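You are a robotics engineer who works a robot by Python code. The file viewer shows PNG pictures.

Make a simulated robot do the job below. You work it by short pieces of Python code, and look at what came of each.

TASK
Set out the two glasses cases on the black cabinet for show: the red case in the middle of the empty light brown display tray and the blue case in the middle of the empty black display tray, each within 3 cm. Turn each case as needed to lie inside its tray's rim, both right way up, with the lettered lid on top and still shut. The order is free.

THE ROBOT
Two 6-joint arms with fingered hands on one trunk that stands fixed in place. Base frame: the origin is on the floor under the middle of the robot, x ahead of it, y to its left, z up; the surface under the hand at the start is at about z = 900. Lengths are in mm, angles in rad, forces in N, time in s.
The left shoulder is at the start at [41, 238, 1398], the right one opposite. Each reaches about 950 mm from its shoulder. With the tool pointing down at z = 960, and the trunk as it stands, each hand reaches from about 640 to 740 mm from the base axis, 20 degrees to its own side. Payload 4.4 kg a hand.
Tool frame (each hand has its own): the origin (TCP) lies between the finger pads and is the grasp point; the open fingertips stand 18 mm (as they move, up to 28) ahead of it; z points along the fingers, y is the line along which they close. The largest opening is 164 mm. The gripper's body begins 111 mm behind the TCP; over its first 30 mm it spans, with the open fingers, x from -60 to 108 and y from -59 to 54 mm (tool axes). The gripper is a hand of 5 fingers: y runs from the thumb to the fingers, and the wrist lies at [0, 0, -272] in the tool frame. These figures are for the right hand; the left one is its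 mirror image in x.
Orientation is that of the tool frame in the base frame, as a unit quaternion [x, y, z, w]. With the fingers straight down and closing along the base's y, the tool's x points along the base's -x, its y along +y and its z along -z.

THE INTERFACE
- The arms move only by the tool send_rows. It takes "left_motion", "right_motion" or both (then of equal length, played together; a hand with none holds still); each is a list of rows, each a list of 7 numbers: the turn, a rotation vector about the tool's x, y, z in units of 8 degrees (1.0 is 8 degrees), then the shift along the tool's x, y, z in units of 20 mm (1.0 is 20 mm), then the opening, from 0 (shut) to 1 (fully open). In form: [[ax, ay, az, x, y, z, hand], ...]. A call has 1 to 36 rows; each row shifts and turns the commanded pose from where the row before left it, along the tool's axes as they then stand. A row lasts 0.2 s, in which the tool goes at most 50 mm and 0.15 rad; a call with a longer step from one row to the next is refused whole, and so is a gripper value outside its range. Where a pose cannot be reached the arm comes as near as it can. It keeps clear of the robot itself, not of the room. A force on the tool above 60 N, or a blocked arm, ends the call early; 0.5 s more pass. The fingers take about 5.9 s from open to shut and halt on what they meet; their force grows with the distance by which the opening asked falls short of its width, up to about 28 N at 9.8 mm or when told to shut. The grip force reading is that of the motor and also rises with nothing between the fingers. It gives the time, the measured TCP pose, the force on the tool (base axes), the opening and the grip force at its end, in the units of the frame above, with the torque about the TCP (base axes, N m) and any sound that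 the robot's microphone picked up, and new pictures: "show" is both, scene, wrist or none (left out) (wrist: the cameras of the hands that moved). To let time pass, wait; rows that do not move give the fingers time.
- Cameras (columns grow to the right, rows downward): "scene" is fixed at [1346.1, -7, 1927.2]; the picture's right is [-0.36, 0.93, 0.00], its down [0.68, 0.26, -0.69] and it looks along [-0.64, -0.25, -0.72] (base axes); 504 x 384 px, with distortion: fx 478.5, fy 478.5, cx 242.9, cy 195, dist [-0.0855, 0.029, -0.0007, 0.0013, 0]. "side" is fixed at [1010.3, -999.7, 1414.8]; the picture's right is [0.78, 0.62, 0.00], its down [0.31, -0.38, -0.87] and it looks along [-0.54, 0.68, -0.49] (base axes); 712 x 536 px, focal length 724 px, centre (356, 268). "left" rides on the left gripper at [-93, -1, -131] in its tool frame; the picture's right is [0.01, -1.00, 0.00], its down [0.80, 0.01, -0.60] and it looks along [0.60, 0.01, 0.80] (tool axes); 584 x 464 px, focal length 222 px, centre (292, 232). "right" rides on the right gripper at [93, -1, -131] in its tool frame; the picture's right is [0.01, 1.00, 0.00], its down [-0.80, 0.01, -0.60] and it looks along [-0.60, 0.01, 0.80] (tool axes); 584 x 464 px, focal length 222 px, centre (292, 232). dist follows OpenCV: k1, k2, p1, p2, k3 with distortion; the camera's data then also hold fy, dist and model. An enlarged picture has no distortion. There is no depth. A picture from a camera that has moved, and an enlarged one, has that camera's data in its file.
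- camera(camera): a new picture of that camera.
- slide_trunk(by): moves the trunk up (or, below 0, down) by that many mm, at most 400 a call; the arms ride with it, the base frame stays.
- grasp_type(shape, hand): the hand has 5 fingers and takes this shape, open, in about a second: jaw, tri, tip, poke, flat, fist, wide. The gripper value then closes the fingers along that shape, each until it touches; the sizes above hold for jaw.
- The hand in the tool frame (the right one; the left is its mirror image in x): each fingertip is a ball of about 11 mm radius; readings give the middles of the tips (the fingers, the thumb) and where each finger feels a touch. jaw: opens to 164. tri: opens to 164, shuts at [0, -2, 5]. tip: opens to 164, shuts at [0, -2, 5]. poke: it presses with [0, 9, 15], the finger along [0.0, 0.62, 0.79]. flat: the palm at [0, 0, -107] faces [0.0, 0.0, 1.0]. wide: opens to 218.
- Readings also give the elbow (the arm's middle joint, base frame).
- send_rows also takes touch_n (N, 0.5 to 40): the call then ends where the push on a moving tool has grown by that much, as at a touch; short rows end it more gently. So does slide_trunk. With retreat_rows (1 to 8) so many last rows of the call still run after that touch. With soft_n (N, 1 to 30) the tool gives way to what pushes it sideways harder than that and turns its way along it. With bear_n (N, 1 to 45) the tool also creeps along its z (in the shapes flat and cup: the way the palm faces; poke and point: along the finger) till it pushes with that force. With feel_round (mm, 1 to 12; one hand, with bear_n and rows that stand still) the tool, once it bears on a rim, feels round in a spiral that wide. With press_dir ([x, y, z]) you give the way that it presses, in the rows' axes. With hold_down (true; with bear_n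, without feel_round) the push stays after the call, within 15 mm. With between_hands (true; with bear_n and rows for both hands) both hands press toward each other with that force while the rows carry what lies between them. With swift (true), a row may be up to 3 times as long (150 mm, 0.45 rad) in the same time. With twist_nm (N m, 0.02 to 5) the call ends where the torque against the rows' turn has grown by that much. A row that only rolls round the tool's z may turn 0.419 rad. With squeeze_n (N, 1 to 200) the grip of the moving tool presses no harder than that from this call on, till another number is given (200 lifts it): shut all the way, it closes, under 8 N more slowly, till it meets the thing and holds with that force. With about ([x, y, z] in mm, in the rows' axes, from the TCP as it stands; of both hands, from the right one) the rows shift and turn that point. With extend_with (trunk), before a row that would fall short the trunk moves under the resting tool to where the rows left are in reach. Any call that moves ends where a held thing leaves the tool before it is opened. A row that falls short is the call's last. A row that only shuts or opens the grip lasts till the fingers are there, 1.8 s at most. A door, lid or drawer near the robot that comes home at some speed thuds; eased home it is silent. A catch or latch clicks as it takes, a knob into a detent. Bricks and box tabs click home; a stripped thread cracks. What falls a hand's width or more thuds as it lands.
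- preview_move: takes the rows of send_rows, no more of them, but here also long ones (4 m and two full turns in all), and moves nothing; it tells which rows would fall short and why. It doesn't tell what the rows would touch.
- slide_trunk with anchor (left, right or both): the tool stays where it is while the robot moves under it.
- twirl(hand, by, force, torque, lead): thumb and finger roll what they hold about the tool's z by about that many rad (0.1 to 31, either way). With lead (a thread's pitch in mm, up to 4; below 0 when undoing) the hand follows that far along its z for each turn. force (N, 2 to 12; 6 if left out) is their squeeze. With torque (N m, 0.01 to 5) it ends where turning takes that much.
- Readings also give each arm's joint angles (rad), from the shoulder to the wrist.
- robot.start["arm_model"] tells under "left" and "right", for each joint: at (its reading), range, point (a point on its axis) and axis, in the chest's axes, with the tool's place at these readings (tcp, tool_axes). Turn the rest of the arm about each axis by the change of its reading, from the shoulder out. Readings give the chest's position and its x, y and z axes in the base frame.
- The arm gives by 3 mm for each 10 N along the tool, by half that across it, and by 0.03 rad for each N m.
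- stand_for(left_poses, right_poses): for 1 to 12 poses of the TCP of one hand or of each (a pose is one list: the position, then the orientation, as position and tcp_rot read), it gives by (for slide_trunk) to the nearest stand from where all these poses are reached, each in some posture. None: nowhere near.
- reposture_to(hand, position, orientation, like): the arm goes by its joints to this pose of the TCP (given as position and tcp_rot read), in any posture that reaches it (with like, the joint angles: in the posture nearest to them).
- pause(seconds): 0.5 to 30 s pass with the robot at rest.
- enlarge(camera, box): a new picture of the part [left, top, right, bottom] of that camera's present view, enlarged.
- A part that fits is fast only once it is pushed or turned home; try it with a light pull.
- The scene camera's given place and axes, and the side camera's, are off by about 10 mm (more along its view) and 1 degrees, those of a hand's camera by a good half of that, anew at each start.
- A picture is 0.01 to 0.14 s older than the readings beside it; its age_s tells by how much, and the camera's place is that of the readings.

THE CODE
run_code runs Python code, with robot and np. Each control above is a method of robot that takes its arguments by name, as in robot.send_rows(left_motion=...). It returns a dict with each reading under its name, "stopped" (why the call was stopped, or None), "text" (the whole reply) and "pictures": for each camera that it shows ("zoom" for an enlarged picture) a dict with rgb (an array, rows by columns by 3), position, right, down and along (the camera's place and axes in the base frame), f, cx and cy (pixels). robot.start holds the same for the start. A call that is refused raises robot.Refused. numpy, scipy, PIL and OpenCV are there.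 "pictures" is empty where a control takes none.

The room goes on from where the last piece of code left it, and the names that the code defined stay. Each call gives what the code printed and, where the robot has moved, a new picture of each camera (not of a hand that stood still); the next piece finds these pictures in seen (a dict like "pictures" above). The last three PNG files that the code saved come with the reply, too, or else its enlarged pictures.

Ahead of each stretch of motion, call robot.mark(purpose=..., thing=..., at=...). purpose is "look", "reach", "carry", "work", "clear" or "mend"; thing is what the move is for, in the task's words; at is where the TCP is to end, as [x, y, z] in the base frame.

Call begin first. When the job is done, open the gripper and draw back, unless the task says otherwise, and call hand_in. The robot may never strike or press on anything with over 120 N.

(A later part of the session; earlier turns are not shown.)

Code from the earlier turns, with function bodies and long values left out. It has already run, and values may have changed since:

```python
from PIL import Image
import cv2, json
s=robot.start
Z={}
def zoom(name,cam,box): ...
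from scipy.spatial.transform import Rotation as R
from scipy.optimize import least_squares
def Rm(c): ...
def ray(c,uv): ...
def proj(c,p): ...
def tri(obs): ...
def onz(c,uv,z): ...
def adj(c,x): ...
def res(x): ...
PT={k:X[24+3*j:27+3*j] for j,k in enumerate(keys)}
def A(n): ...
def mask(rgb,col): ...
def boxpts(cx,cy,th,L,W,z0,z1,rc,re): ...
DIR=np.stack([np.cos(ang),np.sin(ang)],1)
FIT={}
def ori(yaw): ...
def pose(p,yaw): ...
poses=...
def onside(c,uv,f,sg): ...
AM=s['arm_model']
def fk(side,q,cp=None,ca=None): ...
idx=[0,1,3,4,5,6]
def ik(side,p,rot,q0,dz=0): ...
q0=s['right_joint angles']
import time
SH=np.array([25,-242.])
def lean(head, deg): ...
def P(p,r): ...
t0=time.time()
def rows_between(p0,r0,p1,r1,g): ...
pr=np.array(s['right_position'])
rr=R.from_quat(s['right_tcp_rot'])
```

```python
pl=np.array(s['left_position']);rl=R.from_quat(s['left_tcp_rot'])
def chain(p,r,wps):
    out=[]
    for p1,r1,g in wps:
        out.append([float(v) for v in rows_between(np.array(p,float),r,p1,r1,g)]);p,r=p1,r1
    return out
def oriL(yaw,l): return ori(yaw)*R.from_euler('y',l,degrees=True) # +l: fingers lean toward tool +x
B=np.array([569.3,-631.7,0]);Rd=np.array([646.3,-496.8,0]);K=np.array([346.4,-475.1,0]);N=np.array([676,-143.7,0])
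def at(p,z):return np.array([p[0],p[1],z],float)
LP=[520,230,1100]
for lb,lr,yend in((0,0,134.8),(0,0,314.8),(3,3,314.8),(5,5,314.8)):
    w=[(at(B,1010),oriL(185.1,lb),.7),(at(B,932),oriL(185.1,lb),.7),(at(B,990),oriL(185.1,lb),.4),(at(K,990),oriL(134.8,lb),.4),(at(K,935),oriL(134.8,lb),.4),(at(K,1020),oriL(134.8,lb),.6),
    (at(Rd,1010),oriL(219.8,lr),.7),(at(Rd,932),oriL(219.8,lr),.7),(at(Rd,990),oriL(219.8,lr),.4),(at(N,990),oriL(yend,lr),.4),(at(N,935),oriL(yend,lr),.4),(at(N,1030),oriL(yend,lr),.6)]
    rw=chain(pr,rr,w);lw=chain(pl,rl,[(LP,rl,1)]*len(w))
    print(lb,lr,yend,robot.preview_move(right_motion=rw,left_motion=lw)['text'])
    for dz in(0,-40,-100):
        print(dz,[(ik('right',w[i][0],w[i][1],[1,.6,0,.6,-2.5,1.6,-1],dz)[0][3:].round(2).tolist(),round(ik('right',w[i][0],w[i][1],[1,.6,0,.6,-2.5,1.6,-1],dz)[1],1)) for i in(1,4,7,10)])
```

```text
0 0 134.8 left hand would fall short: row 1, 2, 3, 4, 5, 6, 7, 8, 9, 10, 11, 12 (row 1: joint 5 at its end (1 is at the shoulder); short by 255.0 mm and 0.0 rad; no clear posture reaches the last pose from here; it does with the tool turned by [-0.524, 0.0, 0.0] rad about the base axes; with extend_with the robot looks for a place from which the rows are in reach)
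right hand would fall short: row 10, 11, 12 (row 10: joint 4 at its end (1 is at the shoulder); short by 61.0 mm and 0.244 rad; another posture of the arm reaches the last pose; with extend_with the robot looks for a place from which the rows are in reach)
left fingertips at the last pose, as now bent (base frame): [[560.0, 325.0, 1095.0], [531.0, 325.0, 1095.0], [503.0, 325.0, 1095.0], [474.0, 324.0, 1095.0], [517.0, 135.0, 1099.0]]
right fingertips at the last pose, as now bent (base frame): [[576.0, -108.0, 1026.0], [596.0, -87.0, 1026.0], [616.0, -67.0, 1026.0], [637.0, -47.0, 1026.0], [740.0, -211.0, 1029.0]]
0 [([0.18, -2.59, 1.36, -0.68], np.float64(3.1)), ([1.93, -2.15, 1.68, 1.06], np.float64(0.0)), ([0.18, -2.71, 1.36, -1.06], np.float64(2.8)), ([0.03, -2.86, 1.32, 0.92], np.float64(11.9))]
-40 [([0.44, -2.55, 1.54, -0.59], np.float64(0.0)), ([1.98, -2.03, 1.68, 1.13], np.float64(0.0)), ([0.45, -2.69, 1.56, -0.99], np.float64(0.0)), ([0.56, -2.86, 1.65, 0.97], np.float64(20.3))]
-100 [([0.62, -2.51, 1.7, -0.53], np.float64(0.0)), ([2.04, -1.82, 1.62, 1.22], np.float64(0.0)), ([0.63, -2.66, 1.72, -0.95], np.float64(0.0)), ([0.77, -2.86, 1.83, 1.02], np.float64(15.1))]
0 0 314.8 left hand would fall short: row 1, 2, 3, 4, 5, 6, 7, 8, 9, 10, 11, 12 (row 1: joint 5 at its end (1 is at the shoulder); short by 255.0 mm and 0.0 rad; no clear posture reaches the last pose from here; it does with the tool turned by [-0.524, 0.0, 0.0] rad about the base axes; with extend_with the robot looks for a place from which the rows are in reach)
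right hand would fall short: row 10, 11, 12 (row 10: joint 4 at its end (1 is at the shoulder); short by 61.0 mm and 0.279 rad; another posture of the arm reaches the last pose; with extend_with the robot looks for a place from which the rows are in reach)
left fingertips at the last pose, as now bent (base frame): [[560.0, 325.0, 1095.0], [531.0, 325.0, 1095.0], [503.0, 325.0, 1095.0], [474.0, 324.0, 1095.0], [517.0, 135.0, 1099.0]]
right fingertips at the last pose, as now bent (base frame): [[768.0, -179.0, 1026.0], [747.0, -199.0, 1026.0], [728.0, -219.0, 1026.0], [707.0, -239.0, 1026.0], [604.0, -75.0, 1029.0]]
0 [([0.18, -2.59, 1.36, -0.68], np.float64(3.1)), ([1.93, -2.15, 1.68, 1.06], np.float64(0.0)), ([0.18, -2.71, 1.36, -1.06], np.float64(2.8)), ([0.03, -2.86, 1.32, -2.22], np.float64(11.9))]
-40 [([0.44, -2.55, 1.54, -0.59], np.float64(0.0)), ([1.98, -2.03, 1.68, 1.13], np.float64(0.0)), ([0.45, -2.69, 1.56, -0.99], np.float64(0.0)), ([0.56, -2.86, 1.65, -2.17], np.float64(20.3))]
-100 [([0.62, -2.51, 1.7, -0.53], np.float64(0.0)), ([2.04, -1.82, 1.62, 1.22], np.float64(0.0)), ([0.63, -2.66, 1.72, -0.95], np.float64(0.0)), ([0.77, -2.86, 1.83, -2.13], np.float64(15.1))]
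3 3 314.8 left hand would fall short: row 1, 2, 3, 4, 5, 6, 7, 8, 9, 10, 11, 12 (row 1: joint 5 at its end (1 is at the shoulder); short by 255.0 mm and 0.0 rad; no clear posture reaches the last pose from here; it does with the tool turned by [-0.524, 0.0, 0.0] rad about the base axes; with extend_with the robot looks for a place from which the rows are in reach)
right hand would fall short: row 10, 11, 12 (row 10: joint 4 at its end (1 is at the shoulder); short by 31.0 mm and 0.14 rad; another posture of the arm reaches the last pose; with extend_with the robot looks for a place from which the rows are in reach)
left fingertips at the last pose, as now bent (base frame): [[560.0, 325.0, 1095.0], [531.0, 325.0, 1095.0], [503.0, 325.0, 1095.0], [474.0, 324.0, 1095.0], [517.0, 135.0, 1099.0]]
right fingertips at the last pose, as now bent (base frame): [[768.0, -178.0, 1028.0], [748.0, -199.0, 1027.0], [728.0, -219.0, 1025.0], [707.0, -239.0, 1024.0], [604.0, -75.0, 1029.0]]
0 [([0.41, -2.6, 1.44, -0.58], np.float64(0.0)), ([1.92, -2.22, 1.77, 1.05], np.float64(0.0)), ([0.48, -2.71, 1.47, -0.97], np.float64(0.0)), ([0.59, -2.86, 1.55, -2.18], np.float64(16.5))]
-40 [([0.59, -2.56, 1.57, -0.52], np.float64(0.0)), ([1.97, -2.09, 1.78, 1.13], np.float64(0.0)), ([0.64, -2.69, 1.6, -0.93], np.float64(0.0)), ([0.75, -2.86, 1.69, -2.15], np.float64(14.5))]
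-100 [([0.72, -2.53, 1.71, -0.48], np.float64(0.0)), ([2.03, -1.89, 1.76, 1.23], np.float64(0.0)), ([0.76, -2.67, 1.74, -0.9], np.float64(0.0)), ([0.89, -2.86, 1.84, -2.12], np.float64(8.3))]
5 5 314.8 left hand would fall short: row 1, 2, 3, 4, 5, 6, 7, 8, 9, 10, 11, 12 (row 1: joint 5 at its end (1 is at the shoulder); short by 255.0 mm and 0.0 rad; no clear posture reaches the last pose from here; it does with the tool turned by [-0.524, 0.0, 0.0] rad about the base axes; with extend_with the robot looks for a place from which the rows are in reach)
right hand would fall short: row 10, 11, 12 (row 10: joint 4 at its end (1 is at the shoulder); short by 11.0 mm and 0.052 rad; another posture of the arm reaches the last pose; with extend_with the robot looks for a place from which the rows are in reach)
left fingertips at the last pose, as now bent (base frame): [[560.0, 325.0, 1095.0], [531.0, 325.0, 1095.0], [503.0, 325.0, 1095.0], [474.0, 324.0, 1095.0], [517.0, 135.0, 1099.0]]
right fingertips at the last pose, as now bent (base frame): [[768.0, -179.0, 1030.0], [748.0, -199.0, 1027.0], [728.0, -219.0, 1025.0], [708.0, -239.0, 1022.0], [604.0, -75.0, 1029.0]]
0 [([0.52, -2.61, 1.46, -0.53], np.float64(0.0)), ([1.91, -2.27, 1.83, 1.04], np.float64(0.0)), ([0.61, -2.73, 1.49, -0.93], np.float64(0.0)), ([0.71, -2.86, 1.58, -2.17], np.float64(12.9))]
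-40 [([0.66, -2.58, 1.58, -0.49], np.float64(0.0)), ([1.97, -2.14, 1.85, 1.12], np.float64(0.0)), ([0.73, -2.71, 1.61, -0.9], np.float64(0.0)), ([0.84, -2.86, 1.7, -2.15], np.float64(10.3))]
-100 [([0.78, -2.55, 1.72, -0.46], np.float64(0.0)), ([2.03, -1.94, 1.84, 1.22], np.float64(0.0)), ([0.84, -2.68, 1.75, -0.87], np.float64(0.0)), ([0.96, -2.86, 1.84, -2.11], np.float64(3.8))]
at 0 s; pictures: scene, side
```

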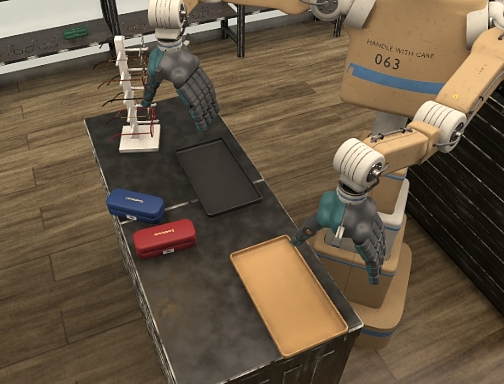

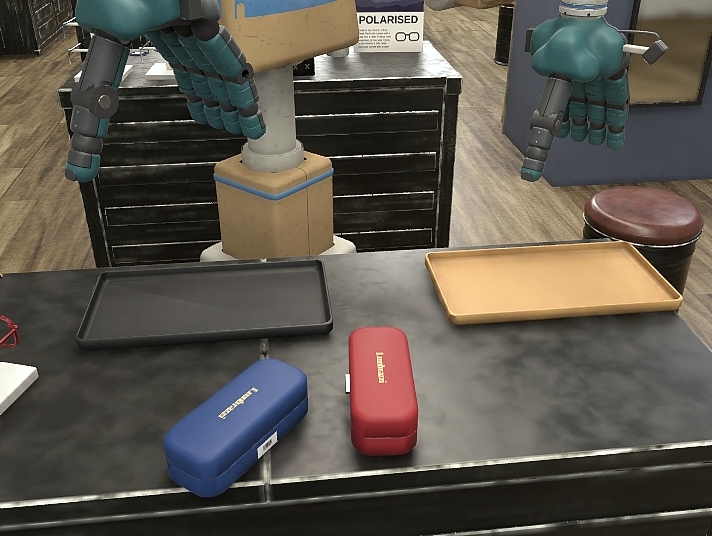

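```python
def oriLL(yaw,ly,lx): return ori(yaw)*R.from_rotvec(np.radians([-lx,ly,0])) # fingers lean toward tool +x by ly, +y by lx
def short(t): return ' | '.join(l[:170] for l in t.split('\n') if 'fingertips' not in l)
ql=s['left_joint angles']
for p,dg in(([660,200,1065],0),([670,200,1065],6),([660,200,1065],12),([640,200,1050],15),([660,200,1020],8)):
    r=lean(0,dg)*rl
    q,e,_=ik('left',np.array(p),r,ql);print(p,dg,q.round(2),round(e,1),short(robot.preview_move(left_motion=chain(pl,rl,[(p,r,1)]))['text']))
import copy
AMr=copy.deepcopy(AM['right']['range'])
AM['right']['range'][4]=[-4,4]
for yend,ly,lx in((314.8,6,0),(314.8,8,0),(314.8,10,0),(314.8,5,-3),(134.8,0,4),(134.8,-3,4),(134.8,-4,3)):
    for dz in(-20,-100,-150):
        o=[]
        for p,y in((at(Rd,932),219.8),(at(N,990),yend),(at(N,935),yend)):
            q,e,_=ik('right',p,oriLL(y,ly,lx),[1,.6,0,.6,-2.5,1.6,-1],dz);o.append((q[3:6].round(2).tolist(),float(round(e,1))))
        print(yend,ly,lx,dz,o)
AM['right']['range']=AMr
```

```text
[660, 200, 1065] 0 [ 1.02  0.2   0.    1.01  0.27 -1.99  1.77] 0.0 every row is in reach
[670, 200, 1065] 6 [ 0.96  0.19  0.    1.13  0.24 -1.94  1.78] 0.0 every row is in reach
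[660, 200, 1065] 12 [ 0.85  0.18  0.    1.34  0.21 -1.94  1.79] 0.0 every row is in reach
[640, 200, 1050] 15 [ 0.74  0.15  0.    1.49  0.16 -1.94  1.78] 0.0 every row is in reach
[660, 200, 1020] 8 [ 0.85  0.16  0.    1.2   0.2  -1.87  1.77] 0.0 every row is in reach
314.8 6 0 -20 [([0.72, -2.72, 1.56], 0.0), ([0.96, -2.88, 1.79], 0.0), ([0.85, -2.91, 1.66], 0.0)]
314.8 6 0 -100 [([0.87, -2.68, 1.75], 0.0), ([1.03, -2.83, 1.95], 0.0), ([0.99, -2.87, 1.84], 0.0)]
314.8 6 0 -150 [([0.92, -2.67, 1.84], 0.0), ([1.01, -2.79, 2.01], 5.0), ([1.03, -2.84, 1.94], 0.0)]
314.8 8 0 -20 [([0.79, -2.74, 1.56], 0.0), ([1.01, -2.86, 1.78], 0.0), ([0.91, -2.89, 1.65], 0.0)]
314.8 8 0 -100 [([0.94, -2.7, 1.75], 0.0), ([1.08, -2.81, 1.94], 0.0), ([1.04, -2.85, 1.84], 0.0)]
314.8 8 0 -150 [([0.98, -2.68, 1.84], 0.0), ([1.08, -2.77, 2.01], 3.2), ([1.08, -2.81, 1.93], 0.0)]
314.8 10 0 -20 [([0.86, -2.76, 1.57], 0.0), ([1.06, -2.84, 1.77], 0.0), ([0.96, -2.87, 1.65], 0.0)]
314.8 10 0 -100 [([1.0, -2.72, 1.75], 0.0), ([1.13, -2.79, 1.93], 0.0), ([1.09, -2.83, 1.83], 0.0)]
314.8 10 0 -150 [([1.04, -2.7, 1.84], 0.0), ([1.14, -2.75, 2.01], 0.7), ([1.13, -2.79, 1.92], 0.0)]
314.8 5 -3 -20 [([0.74, -2.65, 1.55], 0.0), ([0.86, -2.83, 1.78], 0.0), ([0.74, -2.85, 1.65], 0.0)]
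314.8 5 -3 -100 [([0.89, -2.61, 1.73], 0.0), ([0.94, -2.78, 1.94], 0.0), ([0.89, -2.82, 1.84], 0.0)]
314.8 5 -3 -150 [([0.94, -2.59, 1.83], 0.0), ([0.93, -2.75, 2.01], 3.2), ([0.94, -2.79, 1.93], 0.0)]
134.8 0 4 -20 [([0.18, -2.79, 1.42], 5.3), ([0.65, -2.86, 1.76], 0.0), ([0.46, -2.87, 1.59], 0.0)]
134.8 0 4 -100 [([0.49, -2.76, 1.71], 0.0), ([0.76, -2.82, 1.93], 0.0), ([0.7, -2.85, 1.82], 0.0)]
134.8 0 4 -150 [([0.58, -2.75, 1.82], 0.0), ([0.76, -2.79, 2.01], 1.0), ([0.75, -2.82, 1.92], 0.0)]
134.8 -3 4 -20 [([0.18, -2.76, 1.45], 14.4), ([0.77, -2.83, 1.78], 0.0), ([0.63, -2.85, 1.63], 0.0)]
134.8 -3 4 -100 [([0.18, -2.78, 1.59], 2.7), ([0.86, -2.79, 1.94], 0.0), ([0.81, -2.82, 1.83], 0.0)]
134.8 -3 4 -150 [([0.32, -2.77, 1.74], 0.0), ([0.85, -2.75, 2.01], 2.4), ([0.86, -2.79, 1.93], 0.0)]
134.8 -4 3 -20 [([0.18, -2.73, 1.45], 15.9), ([0.83, -2.84, 1.78], 0.0), ([0.7, -2.86, 1.64], 0.0)]
134.8 -4 3 -100 [([0.18, -2.75, 1.59], 4.1), ([0.91, -2.8, 1.94], 0.0), ([0.86, -2.83, 1.84], 0.0)]
134.8 -4 3 -150 [([0.18, -2.77, 1.67], 0.2), ([0.9, -2.76, 2.01], 3.4), ([0.91, -2.8, 1.93], 0.0)]
at 0 s; pictures: scene, side
```

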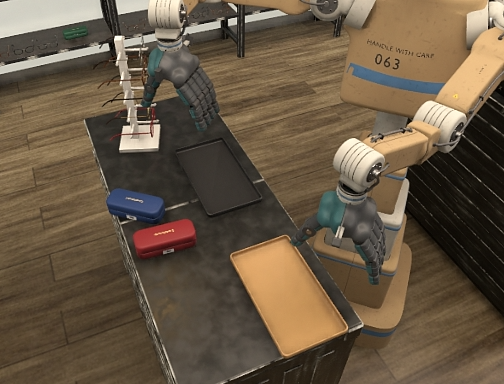

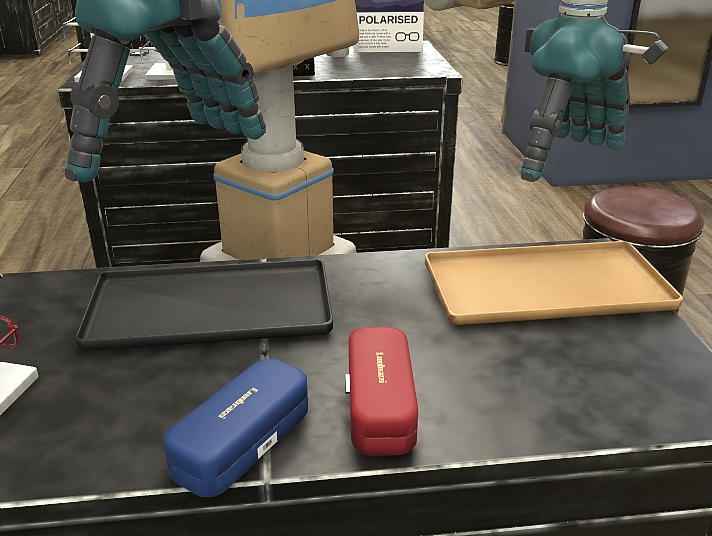

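```python
LP=[670,200,1065];LR=lean(0,6)*rl
for yend,ly,lx in((314.8,5,0),(314.8,6,0),(314.8,7,0),(314.8,8,0),(314.8,5,-1),(314.8,5,-2),(314.8,4,-2),(314.8,4,-3),(134.8,0,3),(134.8,0,4),(134.8,0,5)):
    lb=3
    w=[(at(B,1010),oriL(185.1,lb),.7),(at(B,932),oriL(185.1,lb),.7),(at(B,990),oriL(185.1,lb),.4),(at(K,990),oriL(134.8,lb),.4),(at(K,935),oriL(134.8,lb),.4),(at(K,1020),oriL(134.8,lb),.6),
    (at(Rd,1000),oriLL(219.8,ly,lx),.7),(at(Rd,932),oriLL(219.8,ly,lx),.7),(at(Rd,990),oriLL(219.8,ly,lx),.4),(at(N,990),oriLL(yend,ly,lx),.4),(at(N,935),oriLL(yend,ly,lx),.4),(at(N,1030),oriLL(yend,ly,lx),.6)]
    rw=chain(pr,rr,w);lw=chain(pl,rl,[(LP,LR,1)]*len(w))
    print(yend,ly,lx,short(robot.preview_move(right_motion=rw,left_motion=lw)['text']))
```

```text
314.8 5 0 right hand would fall short: row 10, 11, 12 (row 10: joint 4 at its end (1 is at the shoulder); short by 11.0 mm and 0.052 rad; another posture of the arm reaches the las
314.8 6 0 right hand would fall short: row 11 (row 11: joint 4 at its end (1 is at the shoulder); short by 47.0 mm and 0.035 rad; another posture of the arm reaches the last pose; 
314.8 7 0 right hand would fall short: row 11 (row 11: joint 4 at its end (1 is at the shoulder); short by 19.0 mm and 0.035 rad; another posture of the arm reaches the last pose; 
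314.8 8 0 every row is in reach
314.8 5 -1 right hand would fall short: row 11 (row 11: joint 4 at its end (1 is at the shoulder); short by 10.0 mm and 0.035 rad; another posture of the arm reaches the last pose; 
314.8 5 -2 every row is in reach
314.8 4 -2 every row is in reach
314.8 4 -3 every row is in reach
134.8 0 3 right hand would fall short: row 8, 11 (row 8: the arm is stretched; short by 16.0 mm and 0.0 rad; another posture of the arm reaches the last pose; with extend_with the 
134.8 0 4 right hand would fall short: row 8 (row 8: the arm is stretched; short by 24.0 mm and 0.0 rad; another posture of the arm reaches the last pose; with extend_with the robo
134.8 0 5 right hand would fall short: row 8, 9 (row 8: the arm is stretched; short by 34.0 mm and 0.0 rad; another posture of the arm reaches the last pose; with extend_with the r
at 0 s; pictures: scene, side
```

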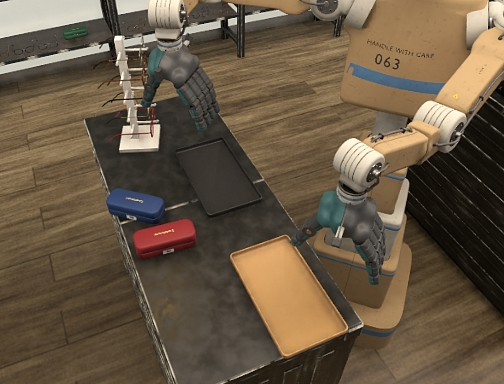

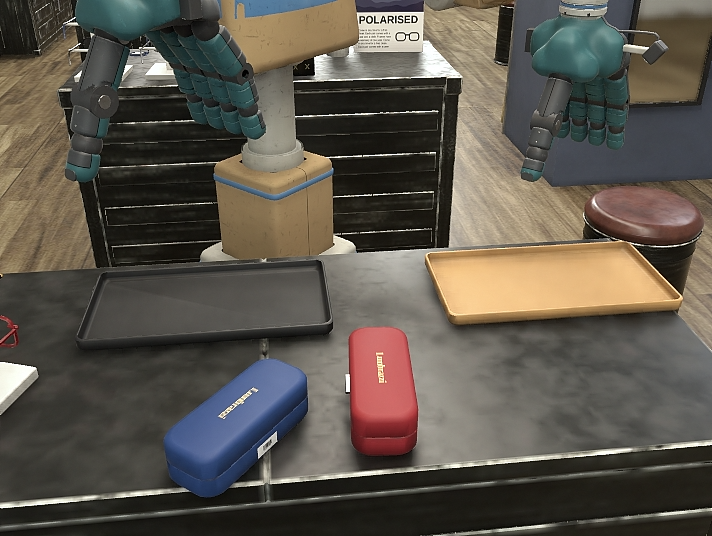

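```python
from scipy.spatial.transform import Slerp
ST=dict(s)
def cur(side): return np.array(ST[side+'_position'],float),R.from_quat(ST[side+'_tcp_rot'])
def path(side,wps,vmax=32,wmax=0.125,n=None,blend=25):
    """wps: (pos,rot,grip). Rounded corners, eased ends."""
    p0,r0=cur(side);ps=[p0]+[np.array(w[0],float) for w in wps];rs=[r0]+[w[1] for w in wps]
    d=[max(np.linalg.norm(ps[i+1]-ps[i])/vmax,(rs[i].inv()*rs[i+1]).magnitude()/wmax,1e-3) for i in range(len(wps))]
    u=np.concatenate([[0],np.cumsum(d)]);sl=Slerp(u,R.concatenate(rs));ps=np.array(ps)
    n=n or int(np.ceil(u[-1]))+2
    v=np.minimum(1,np.minimum(np.arange(1,n+1),np.arange(n,0,-1))/3);uu=np.cumsum(v)/v.sum()*u[-1];uu[-1]=u[-1]
    out=[]
    for x in uu:
        h=min(blend/vmax,x,u[-1]-x);xs=np.clip(x+np.linspace(-h,h,9),0,u[-1])
        p=np.array([np.interp(xs,u,ps[:,k]).mean() for k in range(3)])
        out.append((p,sl(xs).mean(),wps[min(np.searchsorted(u,x-1e-9)-1,len(wps)-1)][2]))
    return chain(p0,r0,out)
def do(**kw):
    r=robot.send_rows(**kw);ST.update(r);print(r['text']);return r
RB=oriL(185.1,3)
rw=path('right',[(at(B,1040)-[25,-12,0],oriL(177,3),.68),(at(B,995),RB,.68)])
lw=path('left',[(LP,LR,1)],n=len(rw))
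print(len(rw),robot.preview_move(right_motion=rw,left_motion=lw)['text'])
robot.mark(purpose='reach',thing='blue case',at=at(B,995).tolist())
r=do(right_motion=rw,left_motion=lw)
```

```text
16 every row is in reach
left fingertips at the last pose, as now bent (base frame): [[710.0, 294.0, 1065.0], [681.0, 294.0, 1062.0], [653.0, 294.0, 1059.0], [625.0, 294.0, 1056.0], [668.0, 104.0, 1064.0]]
right fingertips at the last pose, as now bent (base frame): [[477.0, -683.0, 993.0], [474.0, -654.0, 991.0], [472.0, -626.0, 990.0], [469.0, -597.0, 988.0], [661.0, -623.0, 994.0]]
t: 4.5
left_position: [667.5, 199.7, 1066.8]
left_tcp_rot: [-0.003, 0.999, 0.002, 0.053]
left_wrist_force: [0.0, 0.3, -0.3]
left_wrist_torque: [-0.02, 0.02, 0.01]
left_width: 163.9
left_grasp_force: 0.0
left_shape: jaw
left_fingertips: [[-43.4, 93.3, 6.5], [-14.1, 92.7, 6.6], [14.1, 93.0, 6.0], [41.9, 92.6, 5.9], [-0.3, -96.7, 2.6]]
left_joint angles: [0.93, 0.201, 0.0, 1.208, 0.25, -1.988, 1.787]
left_elbow: [339.5, 258.4, 1206.3]
right_position: [566.8, -633.8, 994.8]
right_tcp_rot: [0.739, -0.674, 0.02, 0.019]
right_wrist_force: [-0.8, 1.0, -1.0]
right_wrist_torque: [-0.05, 0.02, 0.0]
right_width: 111.4
right_grasp_force: 0.2
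right_shape: jaw
right_fingertips: [[43.2, 67.0, 6.0], [13.7, 67.7, 6.1], [-13.4, 67.4, 5.6], [-42.9, 67.3, 5.6], [-0.1, -70.1, 3.7]]
right_joint angles: [0.735, 0.864, 0.0, 0.782, -2.503, 1.676, -0.463]
right_elbow: [259.1, -481.8, 1253.9]
left joints allow a turn about the tool's z of: [4.712, -1.222]
right joints allow a turn about the tool's z of: [3.491, -2.443]
trunk travel left (down, up): [-636.0, 105.0]
chest position: [10.2, -4.2, 1385.1]
chest axes: [[1.0, 0.0, -0.0098], [0.0, 1.0, 0.0026], [0.0098, -0.0026, 0.9999]]
at 5 s; pictures: scene, right, left, side
```

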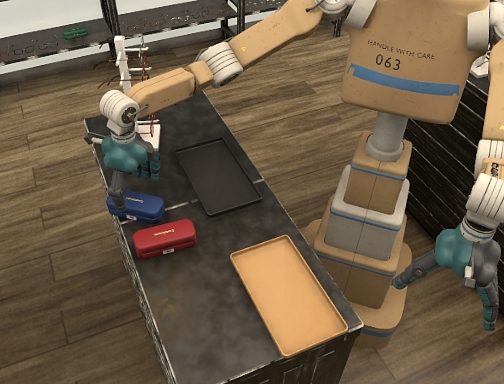

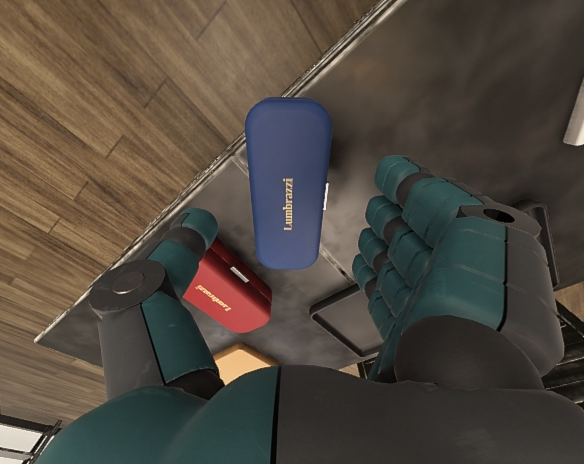

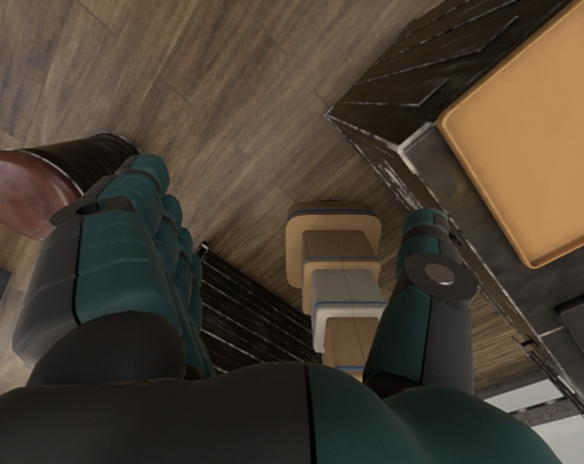

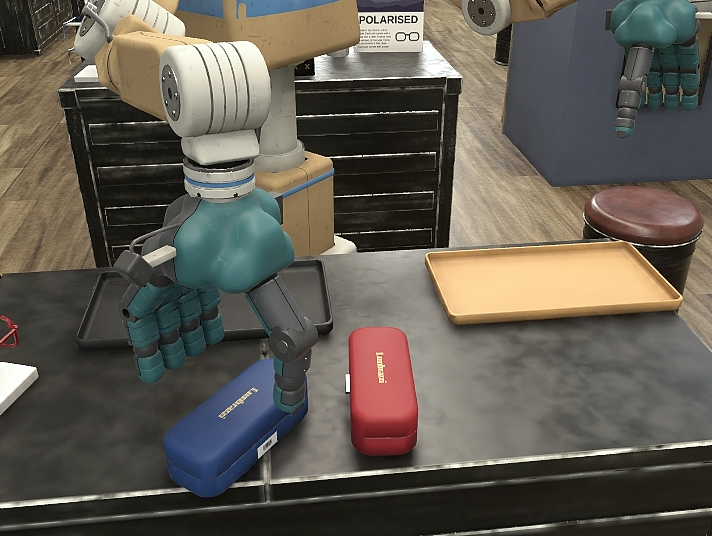

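```python
zoom('right_h1','right',[170,70,430,340])
zoom('side_h1','side',[110,250,430,510])
zoom('scene_h1','scene',[70,130,220,260])
def fitcase(c,col,f,z0=900,free=False):
    Hh=mask(c['rgb'],col)
    def rs(p):
        dz=p[3] if free else 0
        return (proj(c,boxpts(p[0],p[1],p[2],164.5,67.6,z0+dz,z0+52+dz,21,7.5))@DIR.T).max(0)-(Hh@DIR.T).max(0)
    so=least_squares(rs,list(f[:3])+([0] if free else []),loss='soft_l1');x=so.x.copy();x[2]=np.degrees(x[2]);return x.round(1),round(float(np.std(so.fun)),2)
print(fitcase(Z['right_h1'],'b',FIT['b']),fitcase(Z['right_h1'],'b',FIT['b'],free=True))
def tips():
    p,r=cur('right');return r.apply(np.array(ST['right_fingertips']))+p
def drawtips(n,c):
    im=Z[n]['rgb'].copy()
    for t in tips():
        uv=proj(c,t);rad=11*c['f']/((t-c['position'])@c['along']);cv2.circle(im,tuple(int(round(v)) for v in uv),int(rad),(255,255,0),1)
    Image.fromarray(im).save(n+'.png')
drawtips('right_h1',Z['right_h1']);drawtips('side_h1',A('side_h1'));drawtips('scene_h1',A('scene_h1'))
print(tips().round(1))
```

```text
(array([ 568.8, -627.3,  -85.4]), 0.85) (array([ 568.9, -627.1,  -85.4,   -2.3]), 0.42)
[[ 504.1 -683.2  991.3]
 [ 500.7 -654.   989.5]
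 [ 498.5 -627.   988.5]
 [ 495.9 -597.6  986.9]
 [ 636.6 -627.5  991. ]]
at 5 s; pictures: right_h1.png, side_h1.png, scene_h1.png
```

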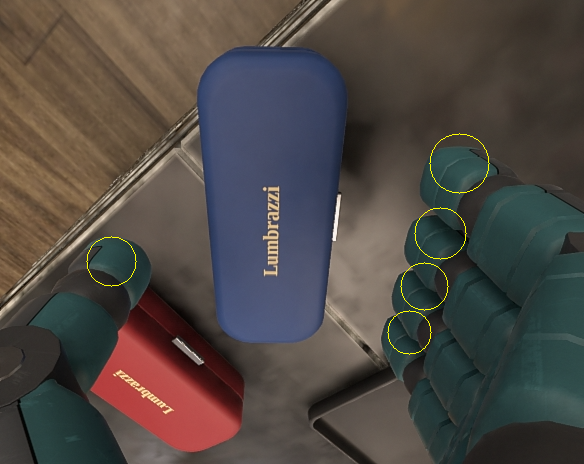

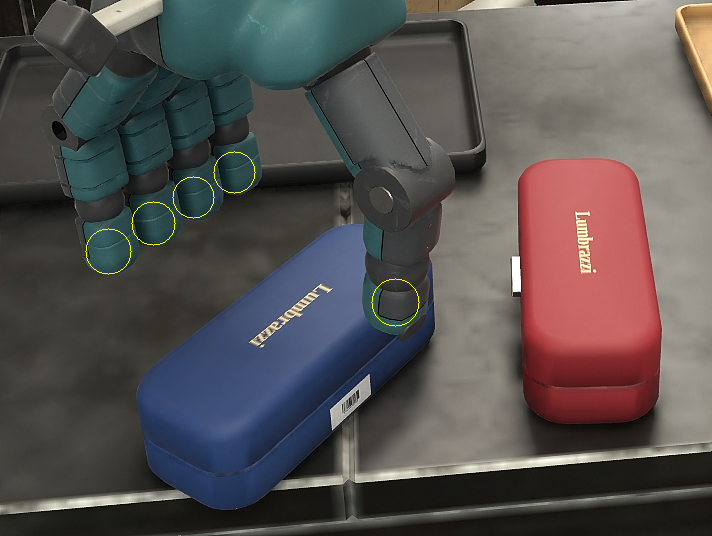

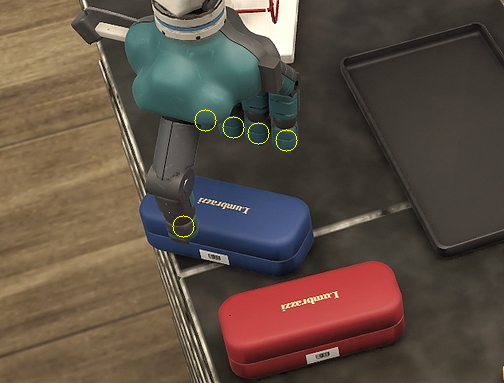

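```python
B=np.array([569.0,-629.0,0]);RB=oriL(184.9,3)
G=at(B,924.5)+RB.apply([0,1.3,0])
robot.mark(purpose='reach',thing='blue case',at=G.tolist())
r=do(right_motion=path('right',[(G,RB,.56)],vmax=15),touch_n=6)
print(tips().round(1))
if not r['stopped']:
    r=do(right_motion=[[0,0,0,0,0,0,.3]]*2,squeeze_n=16)
    print(tips().round(1))
```

```text
t: 7.9
left_position: [667.6, 199.5, 1066.7]
left_tcp_rot: [-0.003, 0.999, 0.002, 0.052]
left_wrist_force: [-0.5, 0.2, -0.2]
left_wrist_torque: [0.01, -0.02, 0.02]
left_width: 163.9
left_grasp_force: 0.1
left_shape: jaw
left_fingertips: [[-43.4, 93.3, 6.5], [-14.1, 92.7, 6.6], [14.1, 93.0, 6.0], [41.9, 92.6, 5.9], [-0.3, -96.7, 2.6]]
left_joint angles: [0.932, 0.199, 0.0, 1.208, 0.248, -1.99, 1.787]
left_elbow: [339.5, 258.4, 1206.3]
right_position: [570.9, -629.8, 924.6]
right_tcp_rot: [0.735, -0.677, 0.018, 0.019]
right_wrist_force: [0.8, -0.8, 0.9]
right_wrist_torque: [0.02, 0.01, -0.04]
right_width: 91.2
right_grasp_force: 0.1
right_shape: jaw
right_fingertips: [[43.4, 57.2, 5.8], [13.4, 56.8, 6.1], [-13.8, 56.1, 5.8], [-43.0, 57.2, 6.4], [-0.2, -60.3, 3.4]]
right_joint angles: [0.764, 0.784, 0.0, 0.569, -2.564, 1.496, -0.517]
right_elbow: [273.2, -458.1, 1244.5]
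right joints allow a turn about the tool's z of: [3.491, -2.443]
trunk travel left (down, up): [-636.0, 105.0]
chest position: [10.5, -4.1, 1385.1]
chest axes: [[0.9999, 0.0, -0.01], [0.0, 1.0, 0.0025], [0.01, -0.0025, 0.9999]]
[[ 517.5 -678.   921.3]
 [ 515.4 -648.1  919.4]
 [ 513.9 -621.   918.3]
 [ 510.4 -592.   916.2]
 [ 631.  -624.8  921. ]]
t: 9.7
left_position: [667.6, 199.6, 1066.7]
left_tcp_rot: [-0.003, 0.999, 0.002, 0.052]
left_wrist_force: [-0.1, -0.1, 0.8]
left_mean force: [-0.01, 0.07, 0.02]
left_wrist_torque: [-0.03, 0.02, 0.0]
left_width: 163.9
left_grasp_force: 0.1
left_shape: jaw
left_fingertips: [[-43.4, 93.3, 6.5], [-14.1, 92.7, 6.6], [14.1, 93.0, 6.0], [41.9, 92.6, 5.9], [-0.3, -96.7, 2.6]]
left_joint angles: [0.93, 0.201, 0.0, 1.208, 0.25, -1.99, 1.787]
left_elbow: [339.5, 258.4, 1206.3]
right_position: [570.6, -628.7, 924.0]
right_tcp_rot: [0.735, -0.677, 0.018, 0.019]
right_wrist_force: [-0.5, -0.3, -0.5]
right_mean force: [0.07, 0.15, 0.13]
right_wrist_torque: [0.02, -0.01, 0.01]
right_width: 63.8
right_grasp_force: 16.2
right_shape: jaw
right_fingertips: [[43.4, 42.5, 7.0], [14.4, 43.4, 5.7], [-14.2, 42.1, 5.6], [-42.8, 43.6, 6.3], [-0.3, -47.1, 3.6]]
right_touch: [[42.4, 32.3, 5.4], [14.3, 36.4, -4.4], [-13.3, 35.8, -1.9], [-42.8, 32.7, 6.0], [0.9, -35.1, 3.2]]
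right_joint angles: [0.763, 0.784, 0.0, 0.571, -2.564, 1.496, -0.517]
right_elbow: [275.4, -458.9, 1242.6]
right joints allow a turn about the tool's z of: [3.491, -2.443]
trunk travel left (down, up): [-636.0, 105.0]
chest position: [10.6, -4.2, 1385.1]
chest axes: [[0.9999, 0.0, -0.0101], [0.0, 1.0, 0.0026], [0.0101, -0.0026, 0.9999]]
[[ 531.8 -675.7  919.4]
 [ 528.5 -646.9  919.2]
 [ 527.5 -618.3  917.8]
 [ 523.6 -590.   915.6]
 [ 617.5 -624.7  920.2]]
at 10 s; pictures: scene, right, side
```

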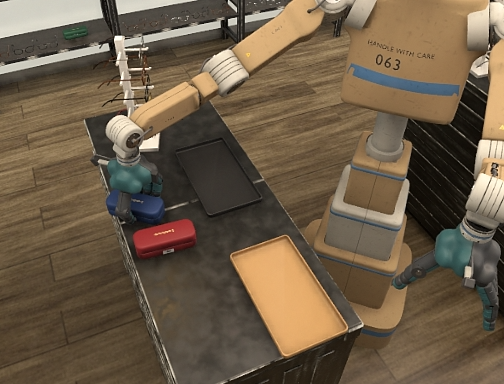

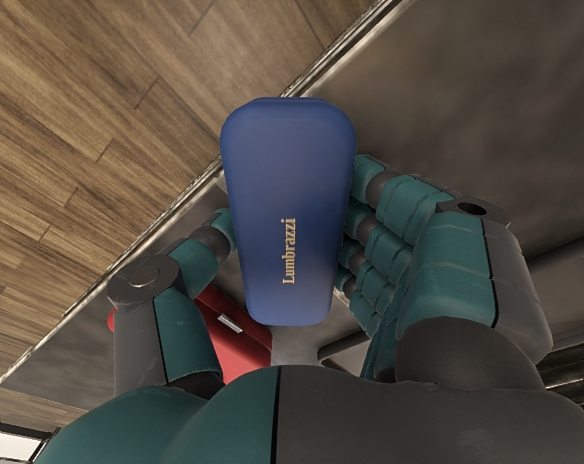

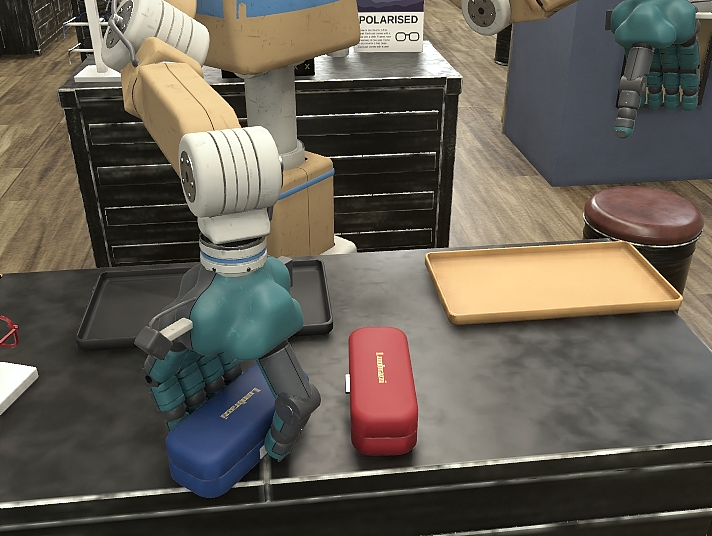

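```python
zoom('right_g1','right',[170,70,430,340])
fb=fitcase(Z['right_g1'],'b',FIT['b'],free=True);print(fb)
pg,rg=cur('right')
turn=R.from_euler('z',44.8-(fb[0][2]+180),degrees=True)
off=turn.apply(at(pg,0)-at(fb[0],0));RK=turn*rg;GK=K+off;print(off,GK)
rw=path('right',[(at(pg,985),rg,.3),(at(GK,985),RK,.3),(at(GK,946),RK,.3)],vmax=26)
print(len(rw),short(robot.preview_move(right_motion=rw)['text']))
robot.mark(purpose='carry',thing='blue case',at=at(GK,928).tolist())
r=do(right_motion=rw)
```

```text
(array([ 572.9, -627.6,  -85.2,   -2. ]), 0.79)
[-2.32106039  1.05483585  0.        ] [ 344.07893961 -474.04516415    0.        ]
17 every row is in reach
t: 13.9
left_position: [667.4, 199.5, 1066.7]
left_tcp_rot: [-0.003, 0.999, 0.002, 0.052]
left_wrist_force: [0.0, -0.1, 0.0]
left_wrist_torque: [0.03, -0.01, 0.0]
left_width: 163.9
left_grasp_force: 0.1
left_shape: jaw
left_fingertips: [[-43.4, 93.3, 6.5], [-14.1, 92.7, 6.6], [14.1, 93.0, 6.0], [41.9, 92.6, 5.9], [-0.3, -96.7, 2.6]]
left_joint angles: [0.937, 0.199, 0.0, 1.192, 0.248, -1.983, 1.785]
left_elbow: [340.3, 260.8, 1207.8]
right_position: [339.1, -472.3, 947.5]
right_tcp_rot: [-0.382, 0.924, -0.006, -0.021]
right_wrist_force: [-0.2, 0.0, -1.1]
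right_wrist_torque: [-0.02, -0.03, 0.0]
right_width: 63.6
right_grasp_force: 16.2
right_shape: jaw
right_fingertips: [[43.1, 42.3, 5.9], [15.3, 42.0, 5.3], [-14.3, 42.2, 5.7], [-42.9, 41.4, 6.2], [-0.3, -47.1, 3.6]]
right_touch: [[42.9, 32.4, 5.3], [14.1, 37.6, -3.3], [-13.4, 35.2, 0.0], [-42.4, 33.0, 6.2], [0.3, -35.5, 2.8]]
right_joint angles: [-0.091, 1.018, 0.0, 1.991, -2.133, 1.74, 1.117]
right_elbow: [22.9, -546.2, 1198.3]
right joints allow a turn about the tool's z of: [1.745, -4.014]
trunk travel left (down, up): [-636.0, 105.0]
chest position: [7.0, -3.3, 1384.2]
chest axes: [[1.0, 0.0, -0.0081], [0.0, 1.0, 0.0023], [0.0081, -0.0023, 1.0]]
at 14 s; pictures: scene, right, side, right_g1.png
```

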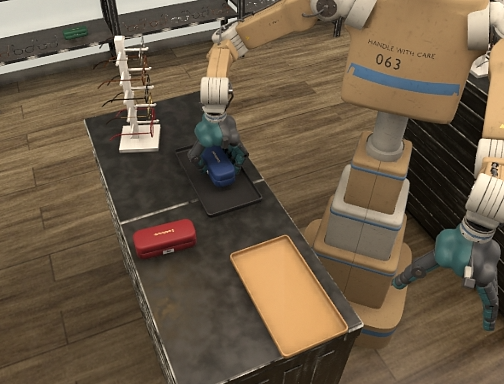

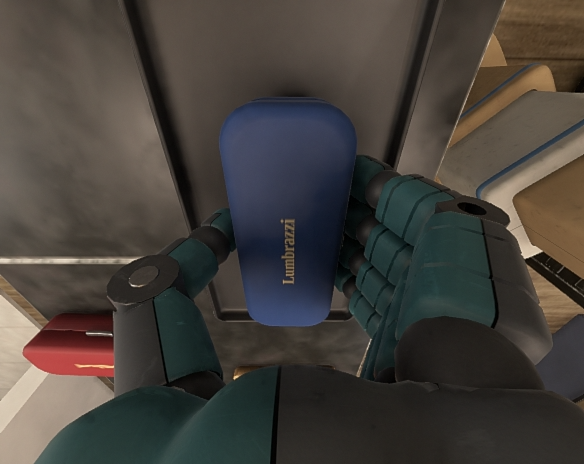

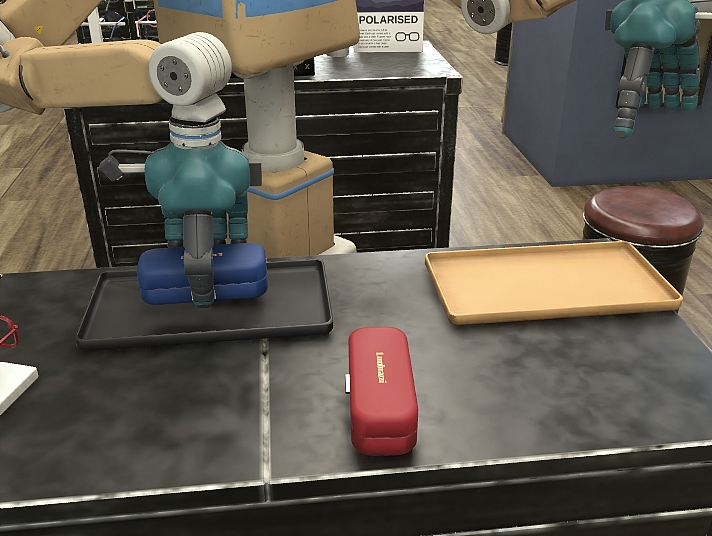

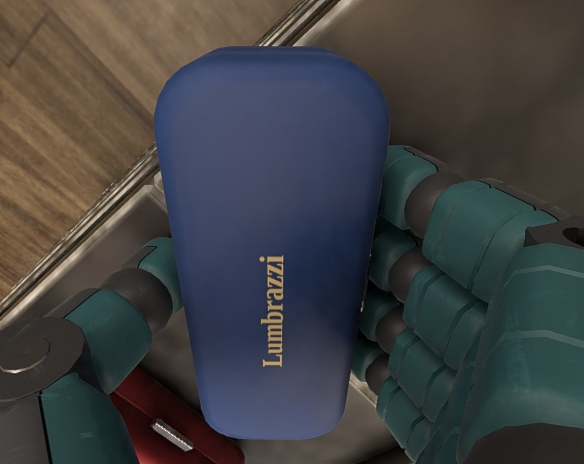

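```python
def fit2(names,col,p0):
    H={n:mask(Z[n]['rgb'],col) for n in names}
    def rs(p):
        pts=boxpts(p[0],p[1],np.radians(p[2]),164.5,67.6,p[3],p[3]+52,21,7.5)
        return np.concatenate([(proj(A(n),pts)@DIR.T).max(0)-(H[n]@DIR.T).max(0) for n in H])
    so=least_squares(rs,p0,loss='cauchy');return so.x.round(1),float(np.median(abs(so.fun)))
def overlay(n,c,p,t):
    im=Z[n]['rgb'].copy()
    cv2.polylines(im,[cv2.convexHull(proj(c,boxpts(p[0],p[1],np.radians(p[2]),164.5,67.6,p[3],p[3]+52,21,7.5)).astype(np.int32))],True,(0,255,0),1)
    cv2.polylines(im,[proj(c,np.array([PT[t+k] for k in 'ABCD'])).astype(np.int32)],True,(255,255,0),1)
    Image.fromarray(im).save(n+'.png')
zoom('side_k','side',[60,180,350,398]);zoom('scene_k','scene',[155,125,285,225])
for n in('side_k','scene_k'):overlay(n,A(n),[K[0],K[1],44.8,923.5],'k')
```

```text
at 14 s; pictures: side_k.png, scene_k.png
```

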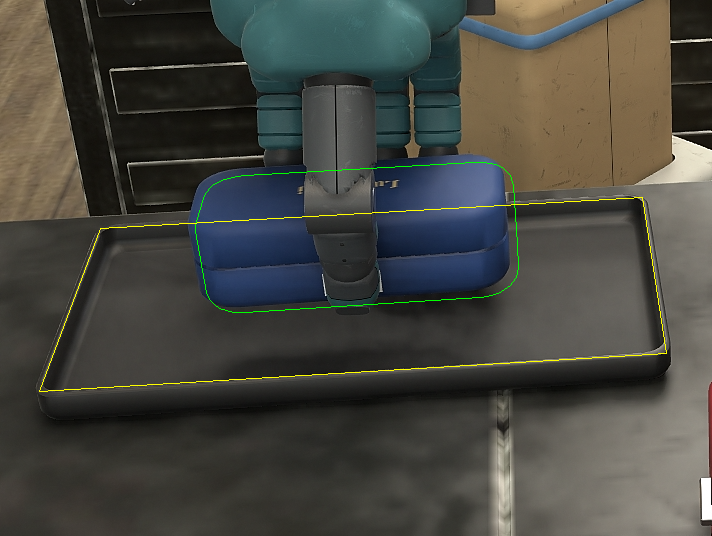

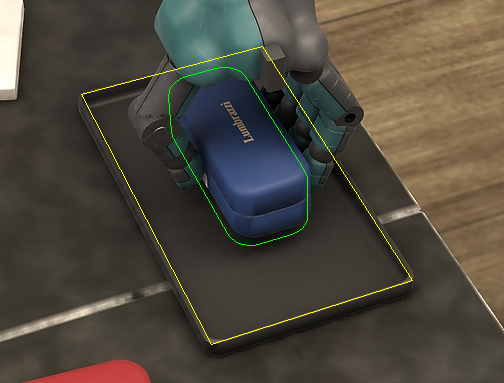

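```python
T=GK+[1,0,0]
robot.mark(purpose='carry',thing='blue case',at=at(T,927).tolist())
r=do(right_motion=path('right',[(at(T,935),RK,.3),(at(T,921),RK,.3)],vmax=4,blend=3),touch_n=2.5)
```

```text
t: 16.1
left_position: [667.2, 199.6, 1066.8]
left_tcp_rot: [-0.002, 0.999, 0.002, 0.052]
left_wrist_force: [-0.1, -0.4, 0.2]
left_wrist_torque: [0.0, 0.01, -0.01]
left_width: 163.9
left_grasp_force: 0.0
left_shape: jaw
left_fingertips: [[-43.4, 93.3, 6.5], [-14.1, 92.7, 6.6], [14.1, 93.0, 6.0], [41.9, 92.6, 5.9], [-0.3, -96.7, 2.6]]
left_joint angles: [0.937, 0.199, 0.0, 1.192, 0.248, -1.981, 1.785]
left_elbow: [340.3, 260.8, 1207.8]
right_position: [346.0, -473.7, 928.2]
right_tcp_rot: [-0.381, 0.924, -0.007, -0.025]
right_wrist_force: [0.5, 0.7, -0.5]
right_wrist_torque: [0.02, -0.04, -0.02]
right_width: 63.5
right_grasp_force: 16.1
right_shape: jaw
right_fingertips: [[43.1, 42.3, 5.9], [15.3, 42.0, 5.3], [-14.3, 42.2, 5.7], [-42.9, 41.4, 6.2], [-0.3, -47.1, 3.6]]
right_touch: [[42.4, 32.2, 5.7], [14.2, 36.7, -2.1], [-13.9, 35.2, 1.7], [-42.8, 32.8, 6.1], [0.1, -35.3, 3.5]]
right_joint angles: [-0.07, 0.93, 0.0, 1.941, -2.224, 1.766, 1.061]
right_elbow: [30.5, -524.6, 1170.1]
right joints allow a turn about the tool's z of: [1.92, -4.014]
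trunk travel left (down, up): [-636.0, 105.0]
chest position: [7.2, -3.3, 1384.2]
chest axes: [[1.0, 0.0, -0.0082], [0.0, 1.0, 0.0023], [0.0082, -0.0023, 1.0]]
stopped in row 8 (right hand): the force on the tool changed by as much as was asked; the commanded pose now lies on the row's line, as far along as the tool got
at 16 s; pictures: scene, right, side
```

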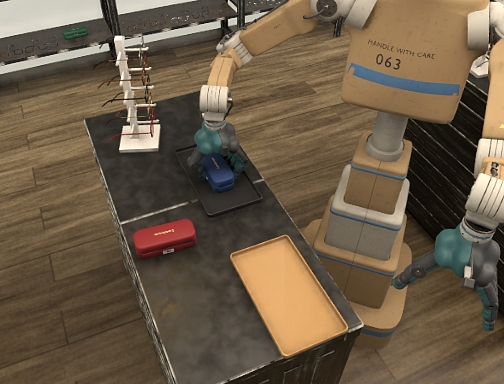

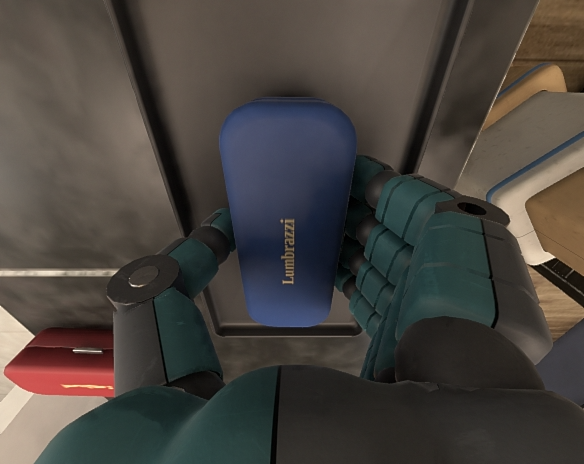

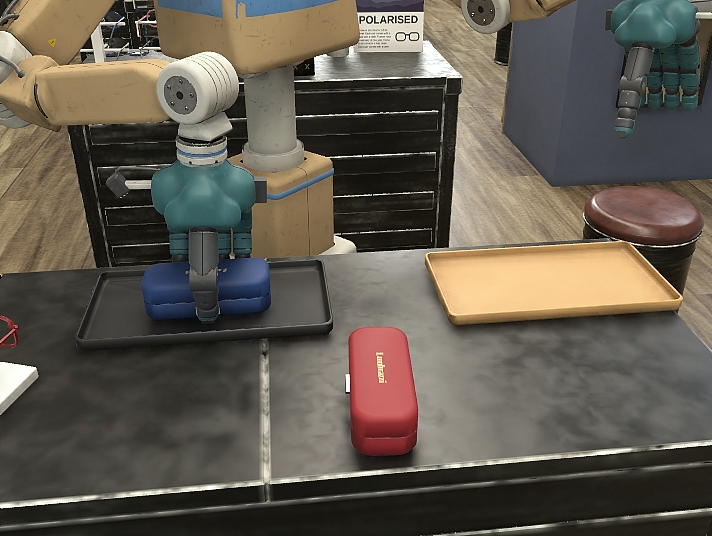

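```python
p,rk=cur('right')
RR=oriLL(219.8,6,-2);RN=oriLL(314.8,6,-2)
Rd=np.array([646.3,-494.8,0])
w=[(at(p,1005),rk,.56),(at(Rd,1005),RR,.68),(at(Rd,925),RR,.56),(at(Rd,975),RR,.3),(at(N,975),RN,.3),(at(N,922),RN,.3),(at(N,1030),RN,.6)]
t=robot.preview_move(right_motion=chain(p,rk,w))['text'];print(short(t))
if t.startswith('every'):
    robot.mark(purpose='clear',thing='blue case',at=at(p,1005).tolist())
    r=do(right_motion=[[0,0,0,0,0,0,.56]])
    print(tips().round())
```

```text
every row is in reach
t: 17.5
left_position: [667.0, 200.0, 1066.8]
left_tcp_rot: [-0.003, 0.999, 0.002, 0.052]
left_wrist_force: [0.3, -0.5, 0.0]
left_mean force: [0.1, 0.12, -0.32]
left_wrist_torque: [-0.03, -0.01, 0.02]
left_width: 163.9
left_grasp_force: 0.0
left_shape: jaw
left_fingertips: [[-43.4, 93.3, 6.5], [-14.1, 92.7, 6.6], [14.1, 93.0, 6.0], [41.9, 92.6, 5.9], [-0.3, -96.7, 2.6]]
left_joint angles: [0.937, 0.199, 0.0, 1.192, 0.248, -1.983, 1.785]
left_elbow: [340.3, 260.8, 1207.8]
right_position: [345.8, -473.9, 928.2]
right_tcp_rot: [-0.382, 0.924, -0.008, -0.026]
right_wrist_force: [-0.1, 0.4, -0.1]
right_mean force: [-0.07, 0.03, 0.06]
right_wrist_torque: [-0.01, 0.02, 0.05]
right_width: 90.2
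right_grasp_force: 0.1
right_shape: jaw
right_fingertips: [[43.4, 56.4, 7.0], [14.4, 56.6, 7.0], [-14.3, 57.7, 7.1], [-42.5, 56.7, 7.3], [-0.1, -58.8, 3.4]]
right_joint angles: [-0.068, 0.93, 0.0, 1.939, -2.224, 1.768, 1.059]
right_elbow: [30.3, -525.1, 1173.0]
right joints allow a turn about the tool's z of: [1.92, -4.014]
trunk travel left (down, up): [-636.0, 105.0]
chest position: [7.0, -3.1, 1384.2]
chest axes: [[1.0, 0.0, -0.0081], [0.0, 1.0, 0.0022], [0.0081, -0.0022, 1.0]]
[[ 275. -465.  924.]
 [ 295. -444.  922.]
 [ 315. -423.  921.]
 [ 336. -404.  919.]
 [ 387. -516.  925.]]
at 18 s; pictures: scene, right, side
```

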